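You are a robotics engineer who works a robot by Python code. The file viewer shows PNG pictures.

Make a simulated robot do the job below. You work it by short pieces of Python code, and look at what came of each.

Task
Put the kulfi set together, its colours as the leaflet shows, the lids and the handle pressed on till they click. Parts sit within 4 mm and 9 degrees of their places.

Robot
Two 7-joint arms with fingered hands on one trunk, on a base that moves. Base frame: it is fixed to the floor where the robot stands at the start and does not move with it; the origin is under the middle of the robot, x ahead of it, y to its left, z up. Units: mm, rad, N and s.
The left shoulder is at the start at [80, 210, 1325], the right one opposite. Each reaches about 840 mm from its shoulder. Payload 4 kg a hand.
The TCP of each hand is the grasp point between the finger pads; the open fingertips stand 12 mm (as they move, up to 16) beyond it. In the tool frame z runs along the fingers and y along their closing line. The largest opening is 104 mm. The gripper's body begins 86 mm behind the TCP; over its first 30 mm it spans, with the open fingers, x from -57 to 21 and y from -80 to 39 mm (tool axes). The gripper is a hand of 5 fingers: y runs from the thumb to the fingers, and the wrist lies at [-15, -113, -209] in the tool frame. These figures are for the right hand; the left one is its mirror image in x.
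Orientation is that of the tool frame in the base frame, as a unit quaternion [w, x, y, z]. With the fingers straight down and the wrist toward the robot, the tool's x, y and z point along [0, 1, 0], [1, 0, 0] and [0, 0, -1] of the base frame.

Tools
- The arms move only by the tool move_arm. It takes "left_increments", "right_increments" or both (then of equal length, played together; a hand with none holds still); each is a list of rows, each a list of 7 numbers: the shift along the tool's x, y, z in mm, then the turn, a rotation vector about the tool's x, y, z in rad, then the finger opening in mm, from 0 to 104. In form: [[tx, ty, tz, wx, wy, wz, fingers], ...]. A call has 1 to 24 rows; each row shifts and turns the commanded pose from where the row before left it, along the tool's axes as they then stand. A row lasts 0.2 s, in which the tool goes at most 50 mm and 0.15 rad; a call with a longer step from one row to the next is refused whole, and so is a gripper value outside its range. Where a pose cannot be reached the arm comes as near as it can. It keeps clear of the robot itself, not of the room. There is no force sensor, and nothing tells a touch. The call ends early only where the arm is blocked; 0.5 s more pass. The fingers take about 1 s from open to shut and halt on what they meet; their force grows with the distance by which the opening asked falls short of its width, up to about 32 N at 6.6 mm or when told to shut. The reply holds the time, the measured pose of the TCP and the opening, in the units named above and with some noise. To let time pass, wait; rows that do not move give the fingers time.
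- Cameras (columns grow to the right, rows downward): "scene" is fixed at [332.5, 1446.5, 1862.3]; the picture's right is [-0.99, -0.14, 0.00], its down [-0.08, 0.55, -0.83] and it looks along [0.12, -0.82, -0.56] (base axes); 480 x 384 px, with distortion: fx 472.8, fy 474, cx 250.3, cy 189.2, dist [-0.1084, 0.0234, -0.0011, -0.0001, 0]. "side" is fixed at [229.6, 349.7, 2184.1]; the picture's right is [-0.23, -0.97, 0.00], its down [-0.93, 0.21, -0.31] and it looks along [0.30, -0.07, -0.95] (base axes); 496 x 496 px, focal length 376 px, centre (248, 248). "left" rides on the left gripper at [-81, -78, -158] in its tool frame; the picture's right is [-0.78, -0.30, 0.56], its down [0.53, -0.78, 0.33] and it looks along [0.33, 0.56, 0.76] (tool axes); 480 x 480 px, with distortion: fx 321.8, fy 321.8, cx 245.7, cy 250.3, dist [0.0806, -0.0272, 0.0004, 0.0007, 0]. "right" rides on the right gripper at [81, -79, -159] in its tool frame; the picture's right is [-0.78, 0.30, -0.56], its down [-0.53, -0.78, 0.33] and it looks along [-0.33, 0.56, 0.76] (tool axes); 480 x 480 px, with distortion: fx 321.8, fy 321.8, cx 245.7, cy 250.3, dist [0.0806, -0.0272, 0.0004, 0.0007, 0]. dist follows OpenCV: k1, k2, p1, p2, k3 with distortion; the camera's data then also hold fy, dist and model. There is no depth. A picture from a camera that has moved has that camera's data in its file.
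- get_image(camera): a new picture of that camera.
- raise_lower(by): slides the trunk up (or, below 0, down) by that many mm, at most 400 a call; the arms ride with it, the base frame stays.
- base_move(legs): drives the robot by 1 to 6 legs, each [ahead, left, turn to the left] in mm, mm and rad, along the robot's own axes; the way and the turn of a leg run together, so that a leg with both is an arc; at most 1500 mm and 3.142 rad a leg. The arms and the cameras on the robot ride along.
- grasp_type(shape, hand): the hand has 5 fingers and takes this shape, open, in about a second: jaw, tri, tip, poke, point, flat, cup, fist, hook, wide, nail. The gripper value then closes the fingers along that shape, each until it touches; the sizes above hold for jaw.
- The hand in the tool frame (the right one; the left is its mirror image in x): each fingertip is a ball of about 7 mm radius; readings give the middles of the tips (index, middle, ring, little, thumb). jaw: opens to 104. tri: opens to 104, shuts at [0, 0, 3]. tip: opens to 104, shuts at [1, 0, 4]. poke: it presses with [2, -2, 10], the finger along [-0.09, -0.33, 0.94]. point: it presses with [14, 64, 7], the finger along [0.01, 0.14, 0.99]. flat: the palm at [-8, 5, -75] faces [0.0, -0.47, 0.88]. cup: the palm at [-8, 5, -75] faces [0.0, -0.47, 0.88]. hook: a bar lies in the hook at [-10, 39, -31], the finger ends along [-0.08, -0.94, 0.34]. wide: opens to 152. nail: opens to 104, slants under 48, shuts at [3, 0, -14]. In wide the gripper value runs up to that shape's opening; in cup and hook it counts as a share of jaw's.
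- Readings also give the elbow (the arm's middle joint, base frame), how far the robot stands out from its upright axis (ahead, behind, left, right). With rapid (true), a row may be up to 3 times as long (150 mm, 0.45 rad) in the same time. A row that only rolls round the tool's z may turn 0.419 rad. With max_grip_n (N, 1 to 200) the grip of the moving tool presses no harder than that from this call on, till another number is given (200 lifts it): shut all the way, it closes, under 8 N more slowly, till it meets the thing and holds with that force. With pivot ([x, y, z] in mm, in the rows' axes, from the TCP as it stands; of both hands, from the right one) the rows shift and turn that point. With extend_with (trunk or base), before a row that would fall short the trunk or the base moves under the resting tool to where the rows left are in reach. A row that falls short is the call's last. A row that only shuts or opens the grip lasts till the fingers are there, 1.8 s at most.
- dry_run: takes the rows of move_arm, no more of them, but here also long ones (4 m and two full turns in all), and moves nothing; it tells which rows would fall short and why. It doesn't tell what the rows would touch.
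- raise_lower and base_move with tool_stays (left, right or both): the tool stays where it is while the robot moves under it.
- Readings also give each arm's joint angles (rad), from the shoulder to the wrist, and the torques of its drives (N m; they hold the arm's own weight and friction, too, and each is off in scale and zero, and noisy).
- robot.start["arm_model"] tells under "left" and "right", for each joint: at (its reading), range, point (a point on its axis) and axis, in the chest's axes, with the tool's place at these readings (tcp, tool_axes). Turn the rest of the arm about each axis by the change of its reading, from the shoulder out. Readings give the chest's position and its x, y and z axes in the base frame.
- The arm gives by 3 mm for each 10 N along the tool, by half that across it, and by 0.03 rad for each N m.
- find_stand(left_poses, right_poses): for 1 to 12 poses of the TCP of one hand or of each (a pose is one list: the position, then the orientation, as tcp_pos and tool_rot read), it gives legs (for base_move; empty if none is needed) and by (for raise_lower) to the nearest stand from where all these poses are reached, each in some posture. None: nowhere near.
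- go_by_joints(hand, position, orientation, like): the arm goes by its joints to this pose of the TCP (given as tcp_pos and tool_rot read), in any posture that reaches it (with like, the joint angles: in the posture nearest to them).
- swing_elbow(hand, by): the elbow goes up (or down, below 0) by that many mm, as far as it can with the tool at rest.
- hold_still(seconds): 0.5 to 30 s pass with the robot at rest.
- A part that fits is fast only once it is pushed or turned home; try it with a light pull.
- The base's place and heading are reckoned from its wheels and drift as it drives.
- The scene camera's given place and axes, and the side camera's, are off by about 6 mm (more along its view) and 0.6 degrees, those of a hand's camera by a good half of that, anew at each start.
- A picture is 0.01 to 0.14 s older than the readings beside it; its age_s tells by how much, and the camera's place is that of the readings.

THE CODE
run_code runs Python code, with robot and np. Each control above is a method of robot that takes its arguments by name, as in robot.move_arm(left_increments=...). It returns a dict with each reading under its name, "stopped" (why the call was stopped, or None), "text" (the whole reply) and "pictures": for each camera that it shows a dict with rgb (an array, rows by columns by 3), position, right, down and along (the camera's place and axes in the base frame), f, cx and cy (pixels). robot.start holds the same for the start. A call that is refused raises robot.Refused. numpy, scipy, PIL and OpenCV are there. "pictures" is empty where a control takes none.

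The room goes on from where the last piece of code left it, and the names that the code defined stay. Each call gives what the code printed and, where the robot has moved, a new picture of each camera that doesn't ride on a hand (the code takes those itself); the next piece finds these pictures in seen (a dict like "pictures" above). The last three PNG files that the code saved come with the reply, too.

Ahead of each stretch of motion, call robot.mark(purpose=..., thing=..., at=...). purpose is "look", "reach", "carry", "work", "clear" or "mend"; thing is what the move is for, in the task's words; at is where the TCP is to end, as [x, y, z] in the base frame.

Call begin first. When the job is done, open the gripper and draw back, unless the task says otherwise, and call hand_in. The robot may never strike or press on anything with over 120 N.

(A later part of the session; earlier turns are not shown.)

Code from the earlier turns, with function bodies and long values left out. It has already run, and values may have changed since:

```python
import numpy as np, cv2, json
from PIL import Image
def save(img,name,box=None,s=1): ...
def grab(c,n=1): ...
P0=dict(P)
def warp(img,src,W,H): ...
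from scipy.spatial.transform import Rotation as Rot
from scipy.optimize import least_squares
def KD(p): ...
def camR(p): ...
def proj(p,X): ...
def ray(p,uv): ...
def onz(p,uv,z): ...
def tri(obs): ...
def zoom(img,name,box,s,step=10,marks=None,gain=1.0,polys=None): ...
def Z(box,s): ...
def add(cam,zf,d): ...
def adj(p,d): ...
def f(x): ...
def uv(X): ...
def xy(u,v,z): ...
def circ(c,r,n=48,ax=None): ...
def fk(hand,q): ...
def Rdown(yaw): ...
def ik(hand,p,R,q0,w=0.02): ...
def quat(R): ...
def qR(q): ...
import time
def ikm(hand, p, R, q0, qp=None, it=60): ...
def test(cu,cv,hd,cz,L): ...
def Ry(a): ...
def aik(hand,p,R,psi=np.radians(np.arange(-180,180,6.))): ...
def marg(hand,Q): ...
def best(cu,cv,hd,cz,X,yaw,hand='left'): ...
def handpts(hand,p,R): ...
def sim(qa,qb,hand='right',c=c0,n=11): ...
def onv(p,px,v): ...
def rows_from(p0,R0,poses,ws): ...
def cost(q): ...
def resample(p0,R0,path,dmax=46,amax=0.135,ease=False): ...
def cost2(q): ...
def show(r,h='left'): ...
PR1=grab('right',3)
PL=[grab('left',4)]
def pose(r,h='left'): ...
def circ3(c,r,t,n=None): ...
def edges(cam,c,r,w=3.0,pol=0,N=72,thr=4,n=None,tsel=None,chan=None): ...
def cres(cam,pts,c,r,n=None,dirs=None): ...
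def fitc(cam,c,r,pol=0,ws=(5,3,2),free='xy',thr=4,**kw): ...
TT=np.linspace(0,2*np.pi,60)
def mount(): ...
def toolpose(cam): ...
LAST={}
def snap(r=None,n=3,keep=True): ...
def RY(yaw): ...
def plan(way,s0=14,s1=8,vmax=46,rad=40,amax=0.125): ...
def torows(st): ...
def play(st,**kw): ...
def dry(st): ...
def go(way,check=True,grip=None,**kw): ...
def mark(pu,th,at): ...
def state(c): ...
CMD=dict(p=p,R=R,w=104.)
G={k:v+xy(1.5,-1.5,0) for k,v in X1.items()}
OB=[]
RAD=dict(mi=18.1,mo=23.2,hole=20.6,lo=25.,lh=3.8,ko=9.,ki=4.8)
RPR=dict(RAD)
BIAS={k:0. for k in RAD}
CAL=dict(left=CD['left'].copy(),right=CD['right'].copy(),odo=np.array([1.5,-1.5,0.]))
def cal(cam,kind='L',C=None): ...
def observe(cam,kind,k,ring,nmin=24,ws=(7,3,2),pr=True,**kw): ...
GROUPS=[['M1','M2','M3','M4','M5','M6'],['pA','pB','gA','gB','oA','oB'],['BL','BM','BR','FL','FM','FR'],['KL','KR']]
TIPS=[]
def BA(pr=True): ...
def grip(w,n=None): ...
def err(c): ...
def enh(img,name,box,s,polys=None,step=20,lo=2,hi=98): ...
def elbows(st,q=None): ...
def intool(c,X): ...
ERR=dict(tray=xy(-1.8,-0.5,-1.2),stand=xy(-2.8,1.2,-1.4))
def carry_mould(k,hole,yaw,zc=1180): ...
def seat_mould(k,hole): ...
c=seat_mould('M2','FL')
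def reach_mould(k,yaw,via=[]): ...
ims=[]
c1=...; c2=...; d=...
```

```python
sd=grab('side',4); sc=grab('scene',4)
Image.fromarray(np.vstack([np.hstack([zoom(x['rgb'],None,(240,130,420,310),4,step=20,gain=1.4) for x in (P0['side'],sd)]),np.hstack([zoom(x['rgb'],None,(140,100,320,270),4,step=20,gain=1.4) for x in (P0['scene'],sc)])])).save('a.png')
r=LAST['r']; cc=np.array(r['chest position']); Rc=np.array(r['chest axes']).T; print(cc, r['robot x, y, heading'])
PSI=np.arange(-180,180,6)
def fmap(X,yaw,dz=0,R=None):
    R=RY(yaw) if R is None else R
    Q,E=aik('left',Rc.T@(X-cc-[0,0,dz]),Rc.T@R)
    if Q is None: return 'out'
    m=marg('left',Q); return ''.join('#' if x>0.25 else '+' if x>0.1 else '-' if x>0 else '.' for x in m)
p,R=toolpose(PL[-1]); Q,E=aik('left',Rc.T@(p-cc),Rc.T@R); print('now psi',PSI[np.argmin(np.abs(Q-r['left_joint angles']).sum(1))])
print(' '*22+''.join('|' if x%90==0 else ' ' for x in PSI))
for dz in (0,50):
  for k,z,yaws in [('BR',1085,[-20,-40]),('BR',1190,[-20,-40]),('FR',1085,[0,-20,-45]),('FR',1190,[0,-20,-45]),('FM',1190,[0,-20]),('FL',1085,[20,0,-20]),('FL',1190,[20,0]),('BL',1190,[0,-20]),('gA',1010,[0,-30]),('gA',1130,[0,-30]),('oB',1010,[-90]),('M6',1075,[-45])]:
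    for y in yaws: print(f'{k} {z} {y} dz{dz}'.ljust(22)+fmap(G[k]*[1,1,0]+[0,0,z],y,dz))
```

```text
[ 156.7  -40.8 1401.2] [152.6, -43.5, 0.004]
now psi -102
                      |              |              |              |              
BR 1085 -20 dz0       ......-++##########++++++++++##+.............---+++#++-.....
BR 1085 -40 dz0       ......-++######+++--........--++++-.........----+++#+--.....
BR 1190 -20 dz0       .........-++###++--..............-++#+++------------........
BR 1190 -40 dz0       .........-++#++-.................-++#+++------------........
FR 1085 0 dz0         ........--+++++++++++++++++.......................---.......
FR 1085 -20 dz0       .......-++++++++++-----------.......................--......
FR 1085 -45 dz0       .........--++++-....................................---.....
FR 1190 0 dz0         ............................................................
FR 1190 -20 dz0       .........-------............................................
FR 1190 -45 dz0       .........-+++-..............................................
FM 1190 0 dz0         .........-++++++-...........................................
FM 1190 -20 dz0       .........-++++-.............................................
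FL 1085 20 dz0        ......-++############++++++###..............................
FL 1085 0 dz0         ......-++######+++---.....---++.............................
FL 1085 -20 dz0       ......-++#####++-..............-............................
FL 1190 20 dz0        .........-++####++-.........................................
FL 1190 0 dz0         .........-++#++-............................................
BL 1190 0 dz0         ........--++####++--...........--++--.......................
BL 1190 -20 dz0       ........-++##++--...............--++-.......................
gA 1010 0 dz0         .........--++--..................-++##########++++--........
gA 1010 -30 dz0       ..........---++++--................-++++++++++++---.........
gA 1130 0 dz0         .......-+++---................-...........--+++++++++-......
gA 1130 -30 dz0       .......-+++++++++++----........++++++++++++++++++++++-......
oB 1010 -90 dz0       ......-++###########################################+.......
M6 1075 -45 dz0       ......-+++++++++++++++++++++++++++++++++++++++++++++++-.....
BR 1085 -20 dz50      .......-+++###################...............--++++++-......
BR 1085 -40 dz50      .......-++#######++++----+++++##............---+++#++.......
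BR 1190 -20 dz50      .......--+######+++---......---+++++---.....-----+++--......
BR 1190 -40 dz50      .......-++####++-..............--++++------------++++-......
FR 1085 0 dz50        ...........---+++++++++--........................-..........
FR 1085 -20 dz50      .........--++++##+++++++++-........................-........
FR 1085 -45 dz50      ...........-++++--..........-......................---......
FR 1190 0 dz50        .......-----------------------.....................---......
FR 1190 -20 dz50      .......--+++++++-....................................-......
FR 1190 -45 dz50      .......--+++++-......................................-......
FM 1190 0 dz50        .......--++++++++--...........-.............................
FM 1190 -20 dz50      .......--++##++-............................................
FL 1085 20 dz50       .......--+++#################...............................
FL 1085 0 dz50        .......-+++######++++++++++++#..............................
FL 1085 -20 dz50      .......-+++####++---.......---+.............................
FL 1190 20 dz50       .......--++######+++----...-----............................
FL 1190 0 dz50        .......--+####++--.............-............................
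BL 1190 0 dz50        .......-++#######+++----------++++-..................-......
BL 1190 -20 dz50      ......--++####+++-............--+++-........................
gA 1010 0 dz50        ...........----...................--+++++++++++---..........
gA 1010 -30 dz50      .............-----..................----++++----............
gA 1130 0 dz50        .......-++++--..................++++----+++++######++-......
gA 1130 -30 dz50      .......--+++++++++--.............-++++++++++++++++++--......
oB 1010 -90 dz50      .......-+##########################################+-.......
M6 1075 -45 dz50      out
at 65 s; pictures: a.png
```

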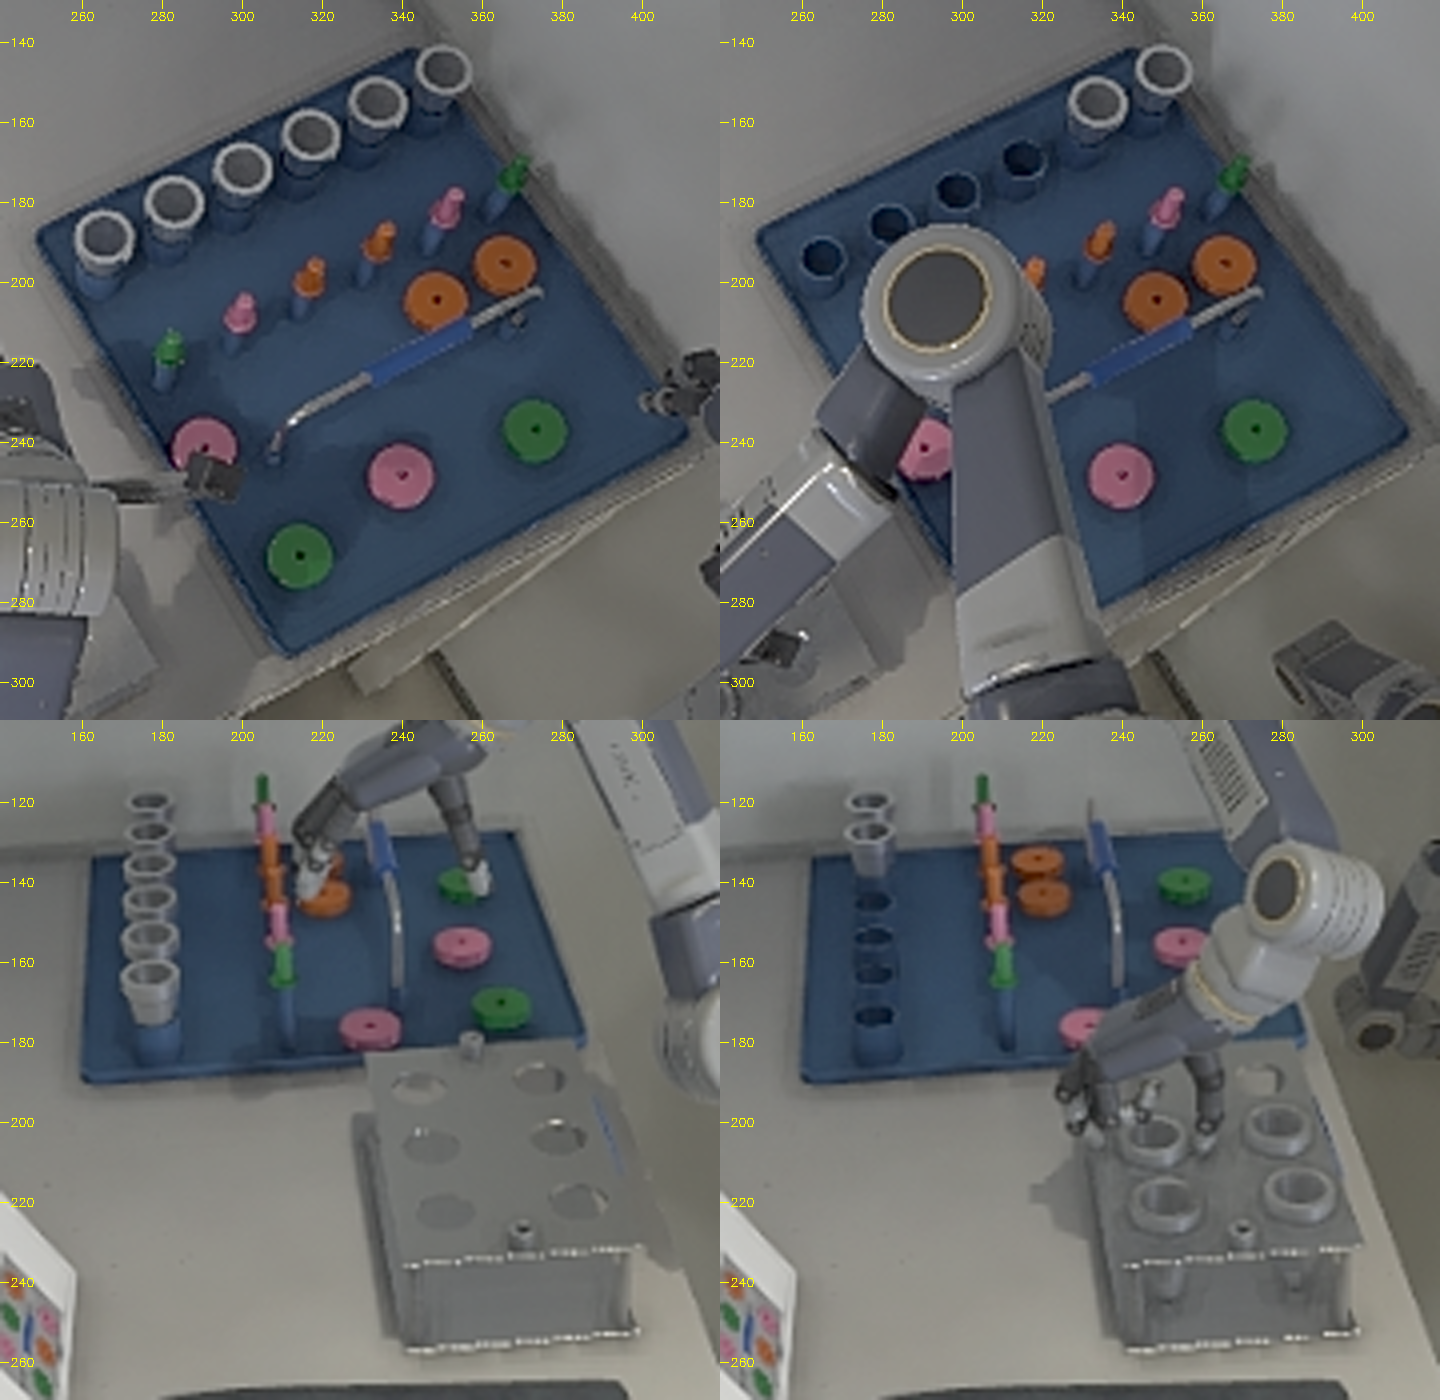

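```python
for k in ['M5','M6']: G[k]=G[k]+xy(-1.9,0.9,0)
ERR['tray']=xy(-2.6,-0.3,-1)
c1,d=reach_mould('M5',-38)
q=cal(c1)
pl=[proj(q,[xy(u_,v_,997) for u_ in np.linspace(760,1280,20)]) for v_ in (-432,)]
zoom(c1['rgb'],'a.png',(0,0,480,480),2,step=40,gain=1.3,polys=pl)
assert np.abs(d[:2]).max()<3
c2=carry_mould('M5','BR',-30); c3=seat_mould('M5','BR')
Image.fromarray(np.hstack([zoom(x['rgb'],None,(170,170,480,480),2.4,step=40,gain=1.1) for x in (c2,c3)])).save('b.png')
```

```text
t 69.7 tcp [ 775.8 -300.7 1073.4] meas-cmd [-3.83  2.13 -1.23] [ 4.   4.6 -2.8] w 62.3 q [-0.75  1.42  1.78  0.74 -1.27 -0.75 -0.59] elbow [ 408. -162. 1360.]
mould in tool [-0.2  1.3 -1.5] 70
   M6 mi [-0.7  2.2] 18.43 72 0.08
grip 39.3
t 76.0 tcp [ 575.6  151.1 1109. ] meas-cmd [-1.07  0.19  0.02] [-0.4 -0.3 -4.4] w 39.4 q [-0.26  1.55  1.92  2.12 -0.84 -1.67 -2.21] elbow [ 522.  -68. 1398.]
t 78.4 tcp [ 577.1  152.8 1084.2] meas-cmd [-0.27 -0.05 -0.77] [-1.4  0.  -5. ] w 61.9 q [-0.24  1.51  2.    2.09 -0.77 -1.63 -2.24] elbow [ 526.  -58. 1388.]
seated BR [ 578.1  152.6 1082.3] hole [ 576.3  153.4 1072.5] 47
at 78 s; pictures: scene, side, a.png, b.png
```

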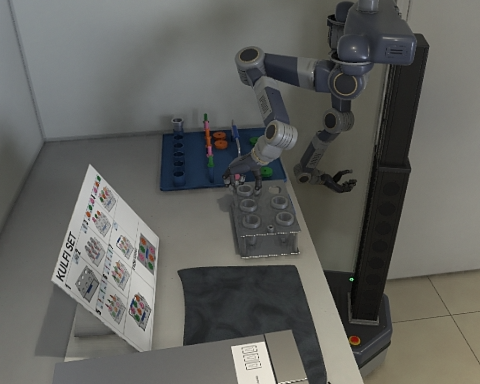

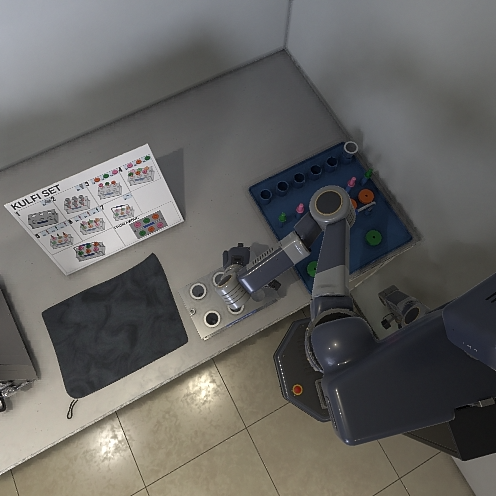

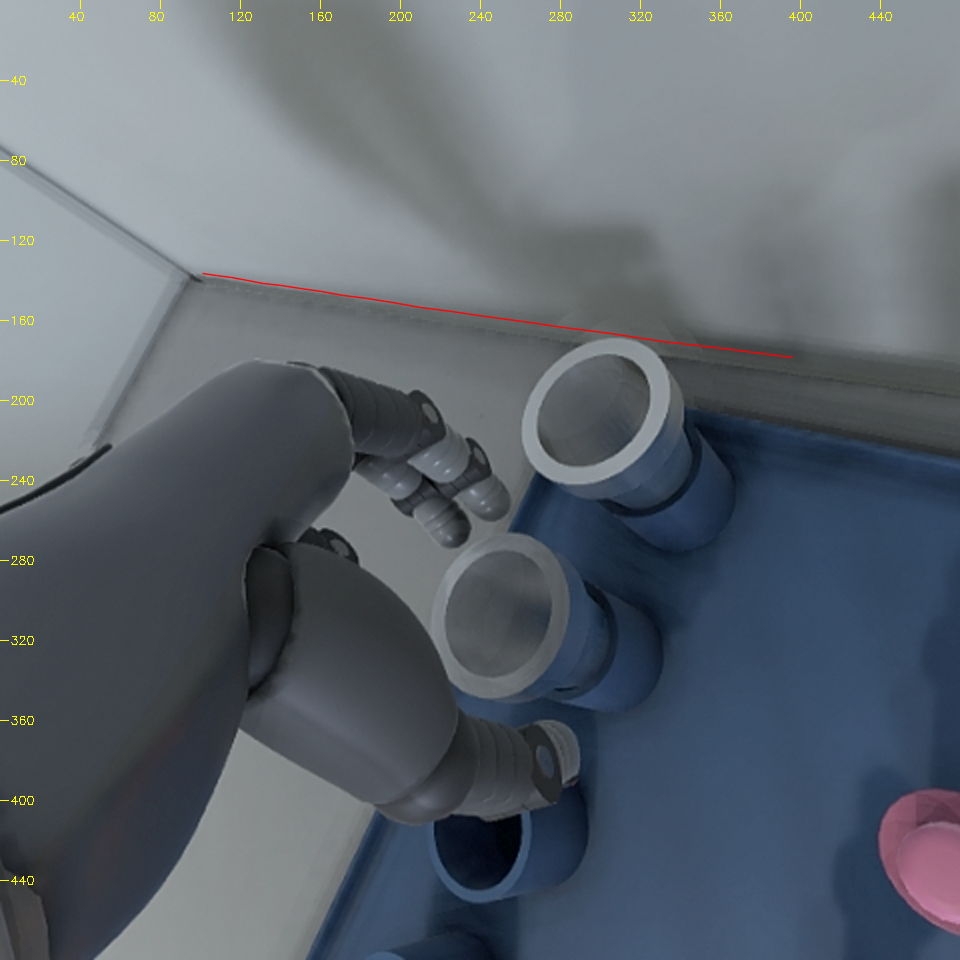

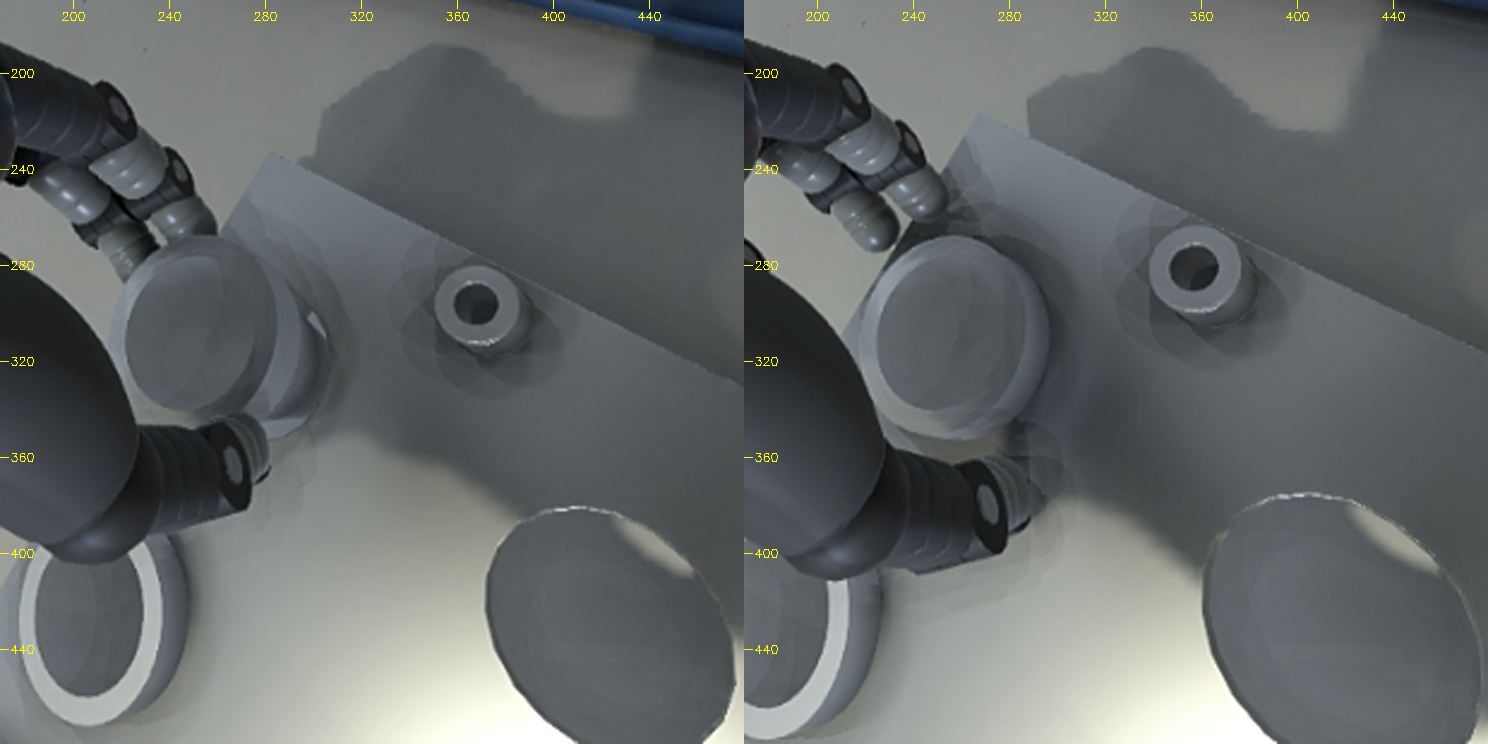

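```python
rowsT=[]
for c in PL[1:]:
    q=cal(c); p,R=toolpose(c); pc,Rcm=c['cmd']
    t_,M_=mount(); c2=dict(c); c2['position']=pc+Rcm@t_; c2['right'],c2['down'],c2['along']=M_@Rcm.T; q2=cal(c2)
    out=[]
    for k in ['M3','M4','M5','M6','KL','KR']:
        ring='mi' if k[0]=='M' else 'ki'
        if any(o['cam'] is c and o['k']==k for o in OB):
            a=fitc(q,G[k],RAD[ring],pol=1); b=fitc(q2,G[k]+(pc-p),RAD[ring],pol=1)
            out.append(f"{k} rep {uv(a['c'])[:2].round(1)} cmd {uv(b['c'])[:2].round(1)}")
    print(c['r']['t'],'m-c',uv(p-pc).round(1),'rd-cam',uv(np.array(c['r']['left_tcp_pos'])-p).round(1),' | '.join(out))
```

```text
13.9 m-c [-0.2 -0.1  0.8] rd-cam [-1.9  0.7 -1.2] M3 rep [ 779.7 -171.5] cmd [ 780.6 -171.5] | M4 rep [ 779.9 -238. ] cmd [ 781.2 -238.2]
15.1 m-c [-1.8 -0.7 -1.1] rd-cam [-2.2  0.1  0. ] M3 rep [ 778.8 -171.7] cmd [ 781.3 -171.2]
19.9 m-c [-2.1  1.9 -0.1] rd-cam [1.5 0.4 0.3] KL rep [527.2 343.2] cmd [529.9 341.3]
23.1 m-c [-2.9  1.3 -1.3] rd-cam [-0.  -1.2  0.5] KL rep [526.6 341.7] cmd [529.3 340.1]
26.8 m-c [-2.3 -0.3 -0.7] rd-cam [ 0.8 -1.3  0.6] M3 rep [ 777.  -170.5] cmd [ 779.4 -170.2] | M4 rep [ 777.1 -236.8] cmd [ 779.6 -236.8]
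35.4 m-c [-0.6  1.3  1.7] rd-cam [-1.6  1.3  0.3] KL rep [526.4 342.1] cmd [527.1 340.7]
39.7 m-c [-3.1  0.6 -2.5] rd-cam [1.4 1.4 0.4] M4 rep [ 776.7 -236.9] cmd [ 779.9 -237.6] | M5 rep [ 776.9 -302.8] cmd [ 780.5 -303.8]
50.4 m-c [-1.6 -0.3 -0.3] rd-cam [0.5 1.2 1.1] 
55.4 m-c [-2.6 -0.6 -1. ] rd-cam [1.3 0.6 0.8] M5 rep [ 777.5 -303.5] cmd [ 780.7 -302.9] | M6 rep [ 777.7 -369.9] cmd [ 781.6 -369.6]
64.6 m-c [-0.3  2.1 -0.1] rd-cam [-1.5 -0.8  0.2] 
69.7 m-c [-3.8  2.1 -1.3] rd-cam [ 1.  -1.8 -0. ] M6 rep [ 777.1 -367.7] cmd [ 781.3 -369.9]
78.4 m-c [-0.3 -0.  -0.8] rd-cam [0.2 0.4 0.2] KR rep [528.6 110.2] cmd [529.1 110. ]
at 78 s; pictures: none, as the robot has not moved
```

```python
SAMP=[]
def meas(c):
    p1,R1=toolpose(c); p2,R2=pose(c['r']); return (p1+p2)/2,Rot.from_matrix([R1,R2]).mean().as_matrix()
def resync(cs,pr=True):
    piv=np.mean([c['cmd'][0] for c in cs],0); Ms=[meas(c) for c in cs]
    def f(x):
        Re=Rot.from_rotvec(x[3:6]).as_matrix(); r=[]
        for c,(p,R) in zip(cs,Ms):
            r+=[(Re@(c['cmd'][0]-piv)+piv+x[:3]-p)/0.8,Rot.from_matrix(Re@c['cmd'][1]@Rot.from_rotvec(x[6:9]).as_matrix()@R.T).as_rotvec()/0.0025]
        return np.concatenate(r+[x[6:9]/0.004])
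    s=least_squares(f,np.zeros(9)); x=s.x; Re=Rot.from_rotvec(x[3:6]).as_matrix()
    if pr: print('resync',x.round(4),'rms',np.sqrt((s.fun[:-3].reshape(-1,6)**2).mean(0)).round(2))
    return (lambda p,R:(Re@(p-piv)+piv+x[:3],Re@R)),x[6:9]
Tf,SAG=resync(PL)
for c in PL: c['cmd']=Tf(*c['cmd'])
CMD['p'],CMD['R']=Tf(CMD['p'],CMD['R'])
MT=mount(); print(MT)
def mount(): return MT
def toolpose(cam):
    if 'tool' in cam: return cam['tool']
    t,M=MT; R=camR(cam).T@M; return cam['position']-R@t,R
def blend(c,wc=0.55):
    if 'meas' not in c: c['meas']=meas(c)
    pm,Rm=c['meas']; pc,Rcm=c['cmd']; Rcm=Rcm@Rot.from_rotvec(SAG).as_matrix()
    p=wc*pc+(1-wc)*pm; R=Rot.from_matrix([Rcm,Rm]).mean([wc+1e-9,1-wc]).as_matrix()
    c['tool']=(p,R); c['position']=p+R@MT[0]; c['right'],c['down'],c['along']=MT[1]@R.T
TIPT=[]
for c,t_,px in TIPS: TIPT.append((c,intool(c,t_),px))
for c in PL: blend(c)
TIPS[:]=[(c,toolpose(c)[0]+toolpose(c)[1]@t_,px) for c,t_,px in TIPT]
def snap(r=None,n=3,keep=True,wc=0.55):
    c=grab('left',n); c['r']=r if r is not None else LAST['r']; c['cmd']=(CMD['p'].copy(),CMD['R'].copy()); blend(c,wc)
    if keep: PL.append(c)
    return c
def state(c):
    p,R=c['meas']; r=c['r']
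    print('t',r['t'],'cmd',uv(c['cmd'][0]).round(1),'meas-cmd',uv(p-c['cmd'][0]).round(1),(Rot.from_matrix(R@c['cmd'][1].T).as_rotvec()*1000).round(0),'w',r['left_width'],'q',np.round(r['left_joint angles'],2),'elbow',uv(r['left_elbow']).round())
EPR=np.array([.5,.5,.5,.0015,.0015,.0015])
def BA(pr=True,only=None):
    feats=sorted({o['k'] for o in OB}); rings=sorted({o['ring'] for o in OB})
    camids=list({id(o['cam']):o['cam'] for o in OB}.items()); ci={i:j for j,(i,_) in enumerate(camids)}
    nf,nr,nc=len(feats),len(rings),len(camids)
    def un(x):
        C=dict(left=x[:6],right=x[6:12],odo=x[12:15]); i=15
        X={k:x[i+3*j:i+3*j+3] for j,k in enumerate(feats)}; i+=3*nf
        return C,X,dict(zip(rings,x[i:i+nr])),dict(zip(rings,x[i+nr:i+2*nr])),x[i+2*nr:].reshape(nc,6)
    def tadj(cam,e,kind):   # pose noise acts about the wrist region, not the lens
        q=dict(cam); Re=Rot.from_rotvec(e[3:]).as_matrix(); pv=cam['position']+100*np.array(cam['along'])
        q['position']=Re@(cam['position']-pv)+pv+e[:3]; q['right'],q['down'],q['along']=np.array([cam['right'],cam['down'],cam['along']])@Re.T; return q
    def f(x):
        C,X,Rr,B,E=un(x); r=[]; cache={}
        for o in OB:
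            i=id(o['cam'])
            if i not in cache:
                q=tadj(cal(o['cam'],o['kind'],C),E[ci[i]]*(1 if o['kind']=='L' else 1.8),o['kind']); cache[i]=(q,np.array([q['right'],q['down'],q['along']]))
            q,Rc=cache[i]
            r.append((cres(q,None,X[o['k']],Rr[o['ring']],dirs=o['nrm'][::3]@Rc)-B[o['ring']])/0.25)
        for cam,P_,px in TIPS: r.append((proj(cal(cam,'L',C),P_)[0]-px)/1.0)
        r+=[C['left']/[2.5,2.5,4,.005,.005,.005],C['right']/[2.5,2.5,4,.005,.005,.005],C['odo']/[3,3,.005],np.array([B[k]/0.2 for k in rings]),np.array([(Rr[k]-RPR[k])/1.5 for k in rings]),(E/EPR).ravel()]
        r.append(np.concatenate([(X[k]-G[k])/8 for k in feats]))
        for g in GROUPS:
            z=np.array([X[k][2] for k in g if k in X])
            if len(z)>1: r.append((z-z.mean())/0.1)
        return np.concatenate(r)
    x0=np.r_[CAL['left'],CAL['right'],CAL['odo'],np.concatenate([G[k] for k in feats]),[RAD[k] for k in rings],[BIAS[k] for k in rings],np.zeros(6*nc)]
    s=least_squares(f,x0,x_scale='jac',max_nfev=4)
    s=least_squares(f,s.x,x_scale='jac',loss='soft_l1',f_scale=2,max_nfev=5)
    C,X,Rr,B,E=un(s.x); CAL.update({k:v.copy() for k,v in C.items()}); G.update({k:v.copy() for k,v in X.items()}); RAD.update(Rr); BIAS.update(B)
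    sd=np.sqrt(np.diag(np.linalg.inv(s.jac.T@s.jac)))
    if pr:
        print('cost',round(s.cost,1),len(s.fun),{k:v.round(4).tolist() for k,v in CAL.items()},'sd',sd[:6].round(4)); print({k:(round(float(Rr[k]),2),round(float(B[k]),2)) for k in rings}, 'rms pose err',np.sqrt((E**2).mean(0)).round(4))
        for j,k in enumerate(feats):
            if only is None or k in only: print(k,uv(G[k]).round(1),sd[15+3*j:18+3*j].round(1),end='; ')
        print()
t0=time.time(); BA(); print(time.time()-t0)
```

```text
resync [-1.7789  0.1217 -0.4575 -0.0005  0.0039 -0.0023 -0.      0.0017 -0.0004] rms [1.05 0.97 0.93 0.88 0.71 1.05]
(array([ -80.90378207,  -77.65555675, -158.58518739]), array([[-0.77632314, -0.2956237 ,  0.55671268],
       [ 0.53435926, -0.77711692,  0.3324898 ],
       [ 0.33433898,  0.5556041 ,  0.76126311]]))
cost 163.8 1631 {'left': [0.5137, 3.5841, 2.8598, -0.0075, 0.0014, 0.0072], 'right': [-0.917, -1.8624, 3.5072, -0.0058, -0.0066, -0.0], 'odo': [3.008, -1.5964, 0.0038]} sd [0.3067 0.364  0.7622 0.0013 0.001  0.0011]
{'ki': (4.6, 0.25), 'lh': (4.16, -0.21), 'mi': (18.52, -0.15), 'mo': (24.01, -0.04)} rms pose err [0.181  0.2282 0.2147 0.0004 0.0003 0.0007]
KL [ 529.8  346.  1086.5] [0.5 0.9 1.2]; KR [ 530.3  109.8 1086.5] [0.6 0.5 1.2]; M1 [ 776.7  -38.5 1075.5] [0.5 0.4 0.8]; M2 [ 776.9 -104.5 1075.5] [0.5 0.4 0.8]; M3 [ 777.  -170.5 1075.5] [0.5 0.4 0.8]; M4 [ 777.2 -236.6 1075.5] [0.6 0.4 0.8]; M5 [ 777.2 -302.5 1075.5] [0.6 0.4 0.8]; M6 [ 777.5 -368.6 1075.5] [0.7 0.4 0.8]; gA [ 480.   -58.4 1012.3] [1.  1.  2.4]; gB [ 479.9 -285.8 1012.3] [1.3 1.  2.4]; mBL [ 575.8  304.9 1084.5] [0.5 0.5 0.8]; mBM [ 575.   229.3 1084.5] [0.5 0.5 0.8]; mBR [ 576.2  152.2 1084.5] [0.5 0.5 0.8]; mFL [ 483.3  304.6 1084.5] [0.6 0.6 0.8]; mFM [ 483.6  227.4 1084.5] [0.7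 0.7 0.8]; oA [ 616.4 -277.1 1012.3] [1.9 0.7 2.4]; oB [ 617.6 -347.2 1012.3] [2.  0.9 2.4]; pA [ 595.8  -36.2 1012.3] [1.5 1.  2.4]; pB [ 498.9 -167.3 1012.3] [1.2 0.7 2.4]; 
25.971671104431152
at 78 s; pictures: none, as the robot has not moved
```

```python
G['FR']=xy(483.9,151.7,1072.5)
def reach_mould(k,yaw,via=[]):
    R=RY(yaw); tg=G[k]+[0,0,-1.8]+0.2*R[:,1]
    mark('reach','mould '+k[1],tg)
    go([(CMD['p']+[0,0,75],CMD['R'],62,45)]+via+[(tg+[0,0,80],R,62,45),(tg,R,62)],s0=12,s1=6)
    c=snap(); state(c)
    f1=fitc(cal(c),G[k],RAD['mi'],pol=1,thr=2); d=intool(c,f1['c']); print('mould in tool',d.round(1),f1['n'])
    return c,d
c1,d=reach_mould('M6',-38)
assert np.abs(d[:2]).max()<3
r=grip(0,14); print('grip',r['left_width']); assert 36<r['left_width']<47
p0=CMD['p'].copy(); R=RY(-40); tg=G['FR']-R@[0.3,-0.2,0]; tg[2]=1086
mark('carry','mould 6',tg)
a=p0+xy(-4,4,0); a[2]=1190; b=tg.copy(); b[2]=1185
go([(p0+[0,0,45],CMD['R'],0,15),(a,CMD['R'],0,50),(b,R,0,22),(tg,R,0)],s0=10,s1=4)
c2=snap(keep=False); state(c2)
mark('clear','mould 6',tg)
r=grip(62); c3=snap(); state(c3)
G['mFR']=G['FR']*[1,1,0]+[0,0,G['mBL'][2]]
for h in GROUPS[2]:
    observe(c3,'L','m'+h,'mi',ws=(4,2.5,2),thr=2,nmin=45); observe(c3,'L','m'+h,'mo',ws=(2.5,2,2),thr=2,nmin=50)
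observe(c3,'L','KR','ki',ws=(4,3,2),nmin=50)
Image.fromarray(np.hstack([zoom(x['rgb'],None,(0,0,480,480),1.6,step=40,gain=1.1) for x in (c1,c3)])).save('b.png')
```

```text
t 83.2 cmd [ 777.7 -368.7 1073.7] meas-cmd [-0.1  0.3 -0.5] [ 4.  1. -3.] w 62.0 q [-0.63  1.37  1.57  0.31 -1.43 -0.74 -0.13] elbow [ 436. -140. 1340.]
mould in tool [-0.8 -0.6 -2. ] 64
grip 40.8
t 89.4 cmd [ 483.9  151.3 1086. ] meas-cmd [0.7 1.  0.5] [ 2. -9. -0.] w 37.2 q [ 0.01  1.61  2.14  2.27 -1.   -1.74 -2.83] elbow [ 557.    9. 1422.]
t 91.5 cmd [ 483.9  151.3 1086. ] meas-cmd [-1.  -0.5 -0.8] [ 1. -4.  1.] w 61.2 q [ 0.    1.61  2.15  2.28 -0.99 -1.73 -2.83] elbow [ 552.    7. 1421.]
  skip mBL mi 8 32.8
  skip mBL mo 14 19.8
  skip mBM mi 21 19.8
  skip mBM mo 19 24.4
  skip mBR mi 22 16.2
  skip mBR mo 28 21.7
   mFM mi [0.8 0.6] 18.45 53 0.19
  skip mFM mo 37 24.0
   mFR mi [0.2 0.5] 18.45 51 0.1
   mFR mo [0.2 0.5] 24.0 60 0.23
  skip KR ki 16 5.9
at 92 s; pictures: scene, side, b.png
```

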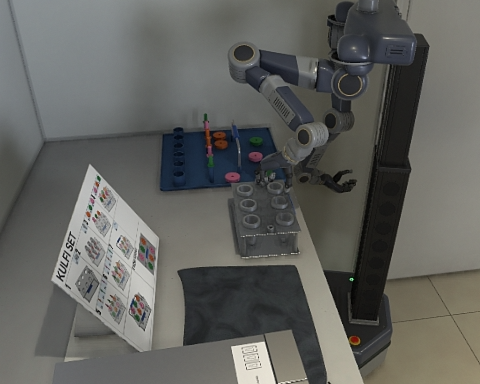

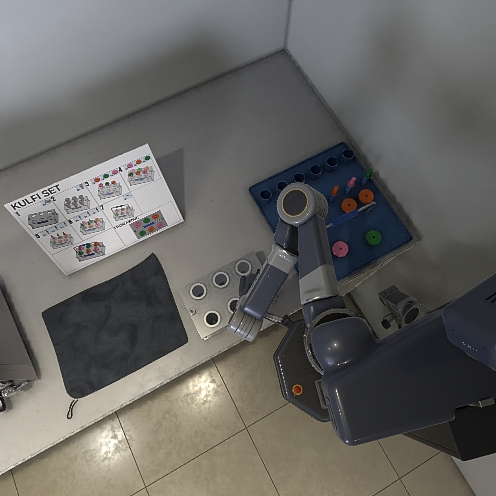

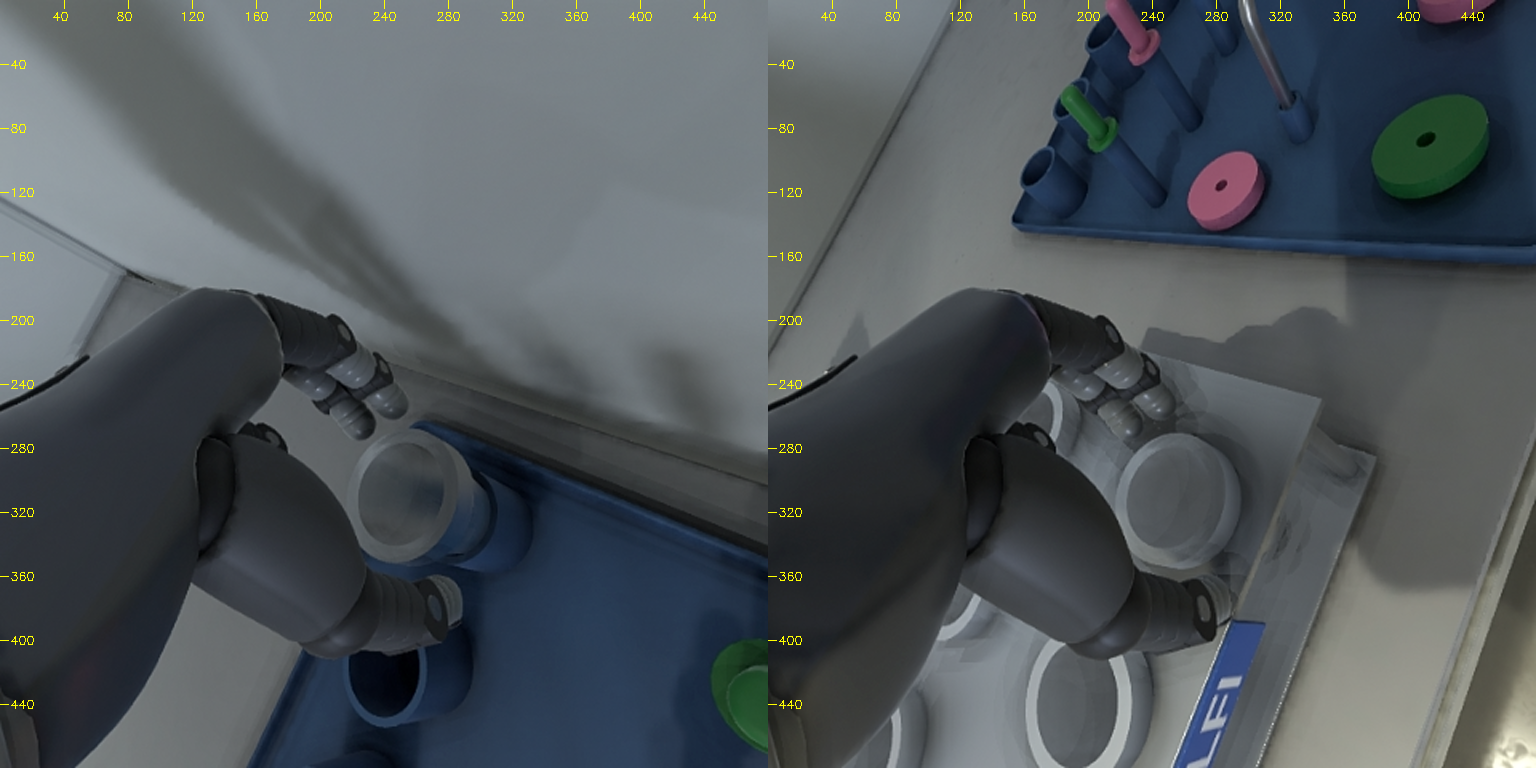

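```python
c=PL[-1]; q=cal(c)
for k in ['gA','pA']:
    observe(c,'L',k,'lh',ws=(5,3,2))
RAD['lo']=RPR['lo']=26.
pl=[]
for k in ['gA','pA']:
    f1=fitc(q,G[k],4.1,pol=1); pl+=[proj(q,circ3(f1['c']+[0,0,dz],26,TT)) for dz in (0,-12)]
Image.fromarray(np.vstack([zoom(c['rgb'],None,(240,40,480,160),6,step=20,gain=1.5),zoom(c['rgb'],None,(240,40,480,160),6,step=20,gain=1.5,polys=pl)])).save('a.png')
cl=[x for x in PL if x['r']['t']==19.9][0]
im=zoom(cl['rgb'],None,(0,0,240,240),5,step=1000); Image.fromarray(im).save('b.png')
cl=PL[0]; zoom(cl['rgb'],'c.png',(50,350,230,480),7,step=1000);
```

```text
gA lh [0.6 0.8] 4.16 72 0.03
   pA lh [0.6 0.7] 4.04 72 0.07
at 92 s; pictures: a.png, b.png, c.png
```

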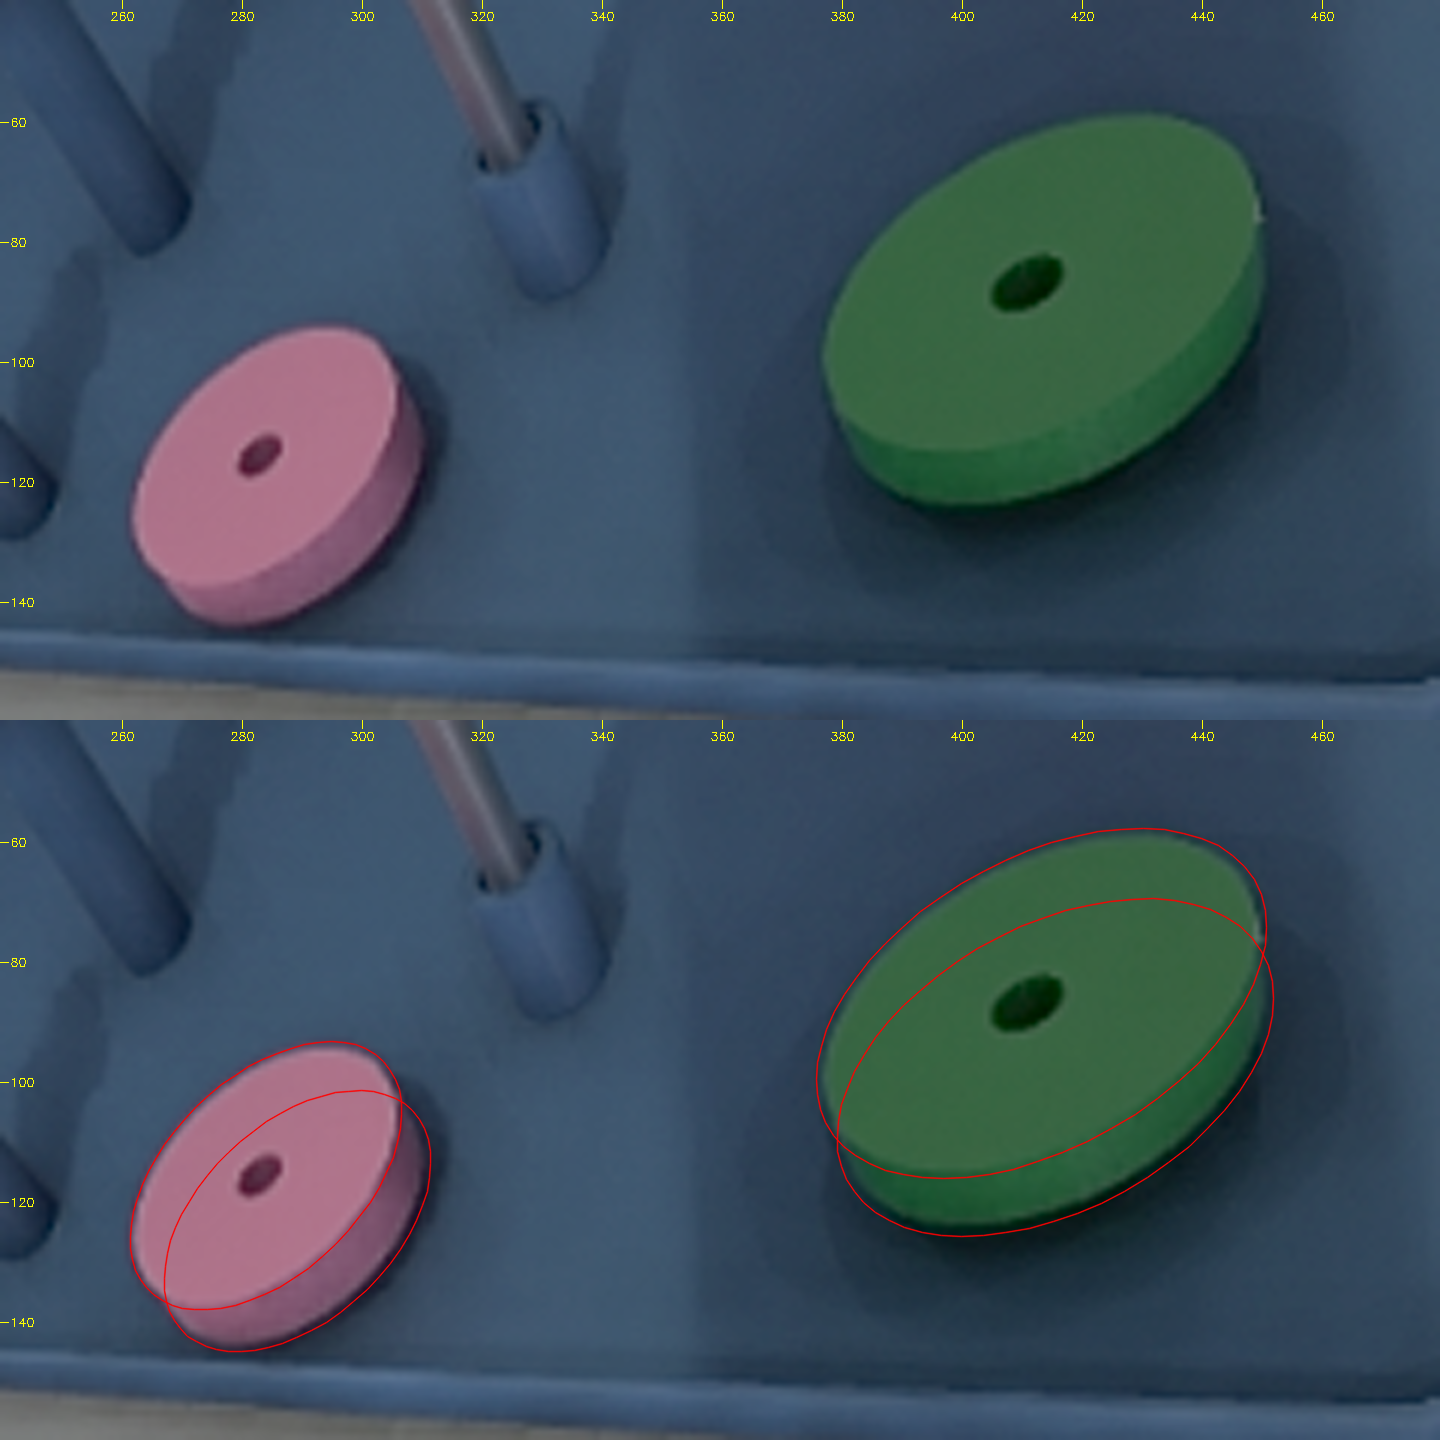

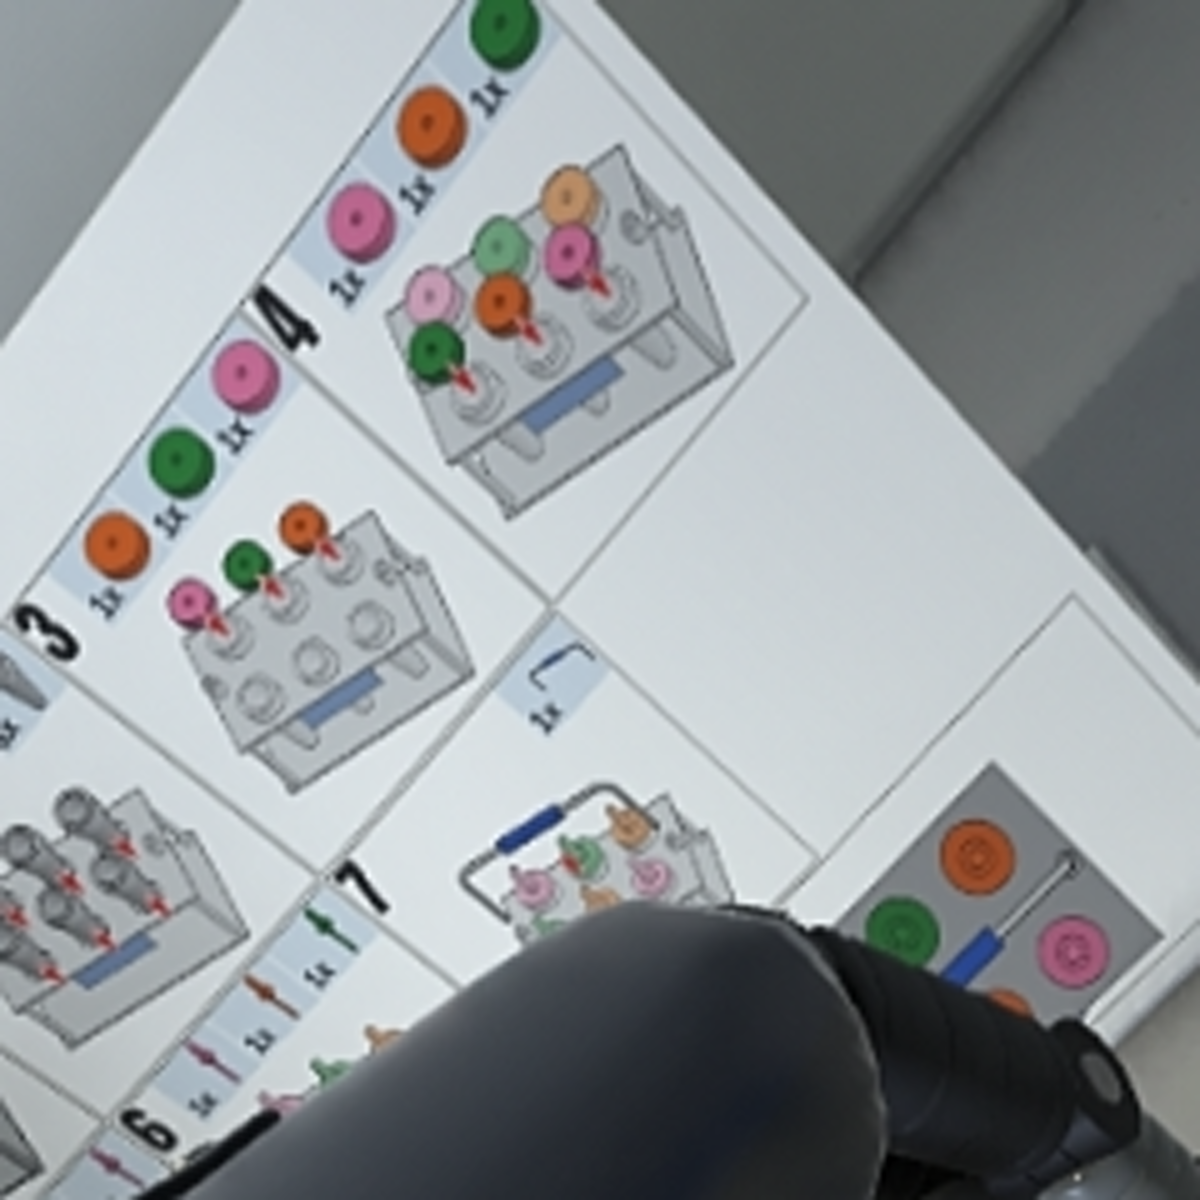

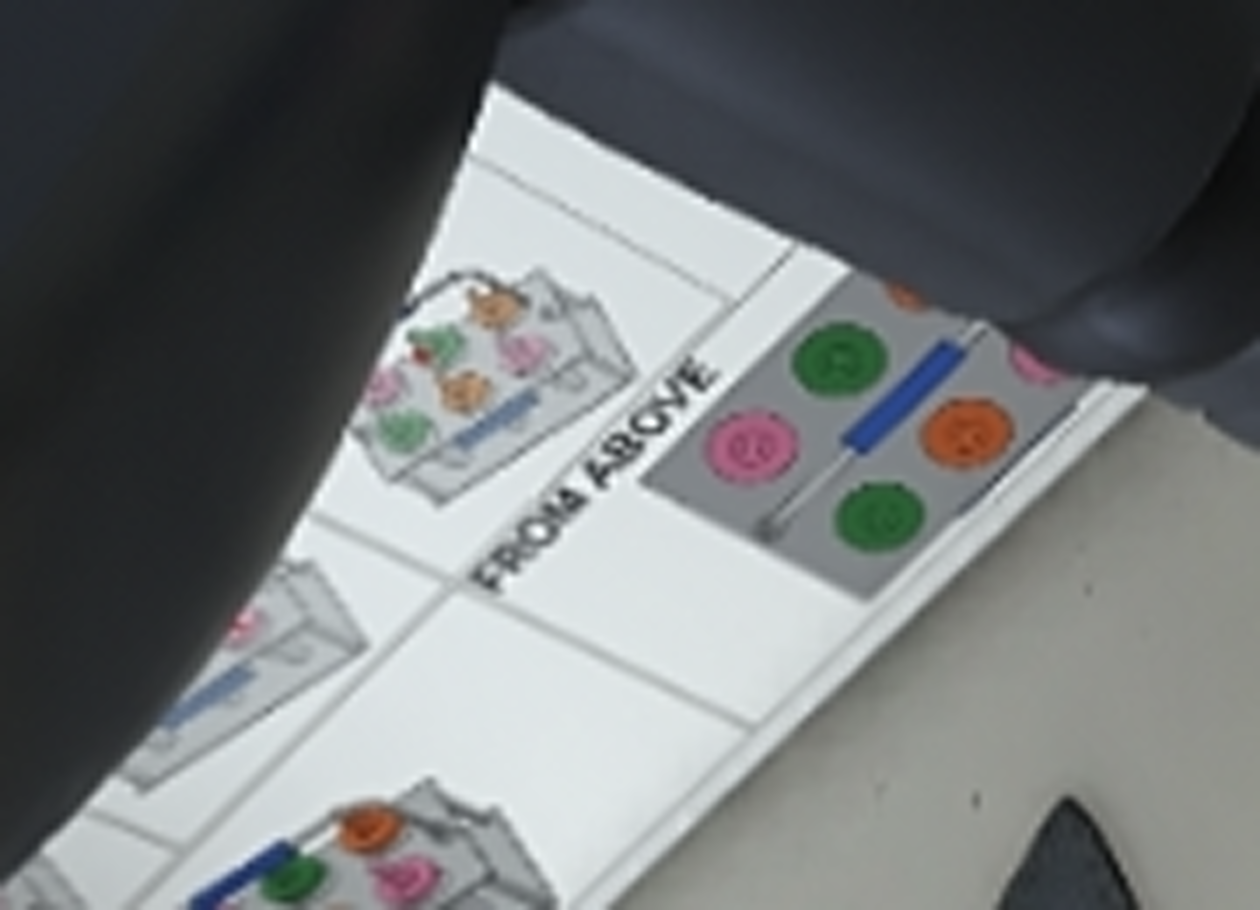

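```python
RAD['lo']=RPR['lo']=25.2
c=PL[-1]
for k in ['gA','pA']: observe(c,'L',k,'lo',ws=(2.5,2,1.5),thr=2.5)
for cam in [P0['right'],PR1]:
    for k in ['gA','pB','gB','oA','pA']: observe(cam,'R0',k,'lo',ws=(2,1.5,1.5),nmin=45,pr=False)
BA(only=GROUPS[1]+GROUPS[4]+['KL','KR','M3'])
for k in ['S1','S2','S3','S4','S5','S6']: G[k]=xy(667,-38.5-66*(int(k[1])-1),1095.5)
ims=[]
for cam,kind,box in [(PL[-1],'L',(150,0,390,150)),(P0['right'],'R0',(0,30,240,180))]:
    q=cal(cam,kind); pl=[]
    for k in ['S1','S2','S3']:
        pl+=[proj(q,circ3(G[k]+[0,0,dz],rr,TT)) for dz,rr in [(-1,6.5),(-31,12),(-96,7.5)]]
    pl+=[proj(q,circ3(G['M1']*[1,1,0]+[0,0,z],20,TT)) for z in (999.5,1033)]
    pl+=[proj(q,circ3(xy(566,-85,z),8,TT)) for z in (999.5,1019.5)]
    ims.append(zoom(cam['rgb'],None,box,5,step=20,gain=1.6,polys=pl))
Image.fromarray(np.vstack(ims)).save('a.png')
```

```text
gA lo [0.5 0.8] 25.02 70 0.14
   pA lo [0.6 0.8] 25.05 71 0.12
cost 213.8 1929 {'left': [0.5271, 3.6524, 2.8532, -0.0078, 0.0014, 0.0071], 'right': [-1.8236, -1.609, 4.1652, -0.0076, -0.0082, -0.001], 'odo': [2.8576, -1.3948, 0.0033]} sd [0.2974 0.3473 0.7215 0.0012 0.0009 0.001 ]
{'ki': (4.61, 0.23), 'lh': (4.27, -0.25), 'lo': (24.99, 0.12), 'mi': (18.5, -0.14), 'mo': (23.99, -0.04)} rms pose err [0.2086 0.246  0.1988 0.0005 0.0003 0.0007]
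KL [ 530.   346.2 1086.2] [0.5 0.9 1.2]; KR [ 530.5  109.8 1086.2] [0.6 0.5 1.2]; M3 [ 776.9 -170.5 1075.7] [0.5 0.4 0.7]; gA [ 480.3  -58.2 1011.9] [0.6 0.5 0.9]; gB [ 480.3 -285.6 1011.9] [0.8 0.7 0.9]; mBL [ 575.8  304.8 1084.6] [0.5 0.5 0.7]; mBM [ 574.9  229.3 1084.6] [0.5 0.5 0.7]; mBR [ 576.1  152.3 1084.6] [0.5 0.5 0.7]; mFL [ 483.1  304.5 1084.6] [0.6 0.6 0.7]; mFM [ 483.8  227.5 1084.7] [0.6 0.5 0.7]; mFR [ 483.4  151.9 1084.6] [0.5 0.5 0.7]; oA [ 617.5 -277.4 1011.9] [0.9 0.5 0.9]; oB [ 618.7 -347.7 1011.9] [1.  0.6 0.9]; pA [ 596.4  -36.1 1011.9] [0.7 0.4 0.9]; pB [ 499.3 -167.2 1011.9] [0.7 0.5 0.9];
at 92 s; pictures: a.png
```

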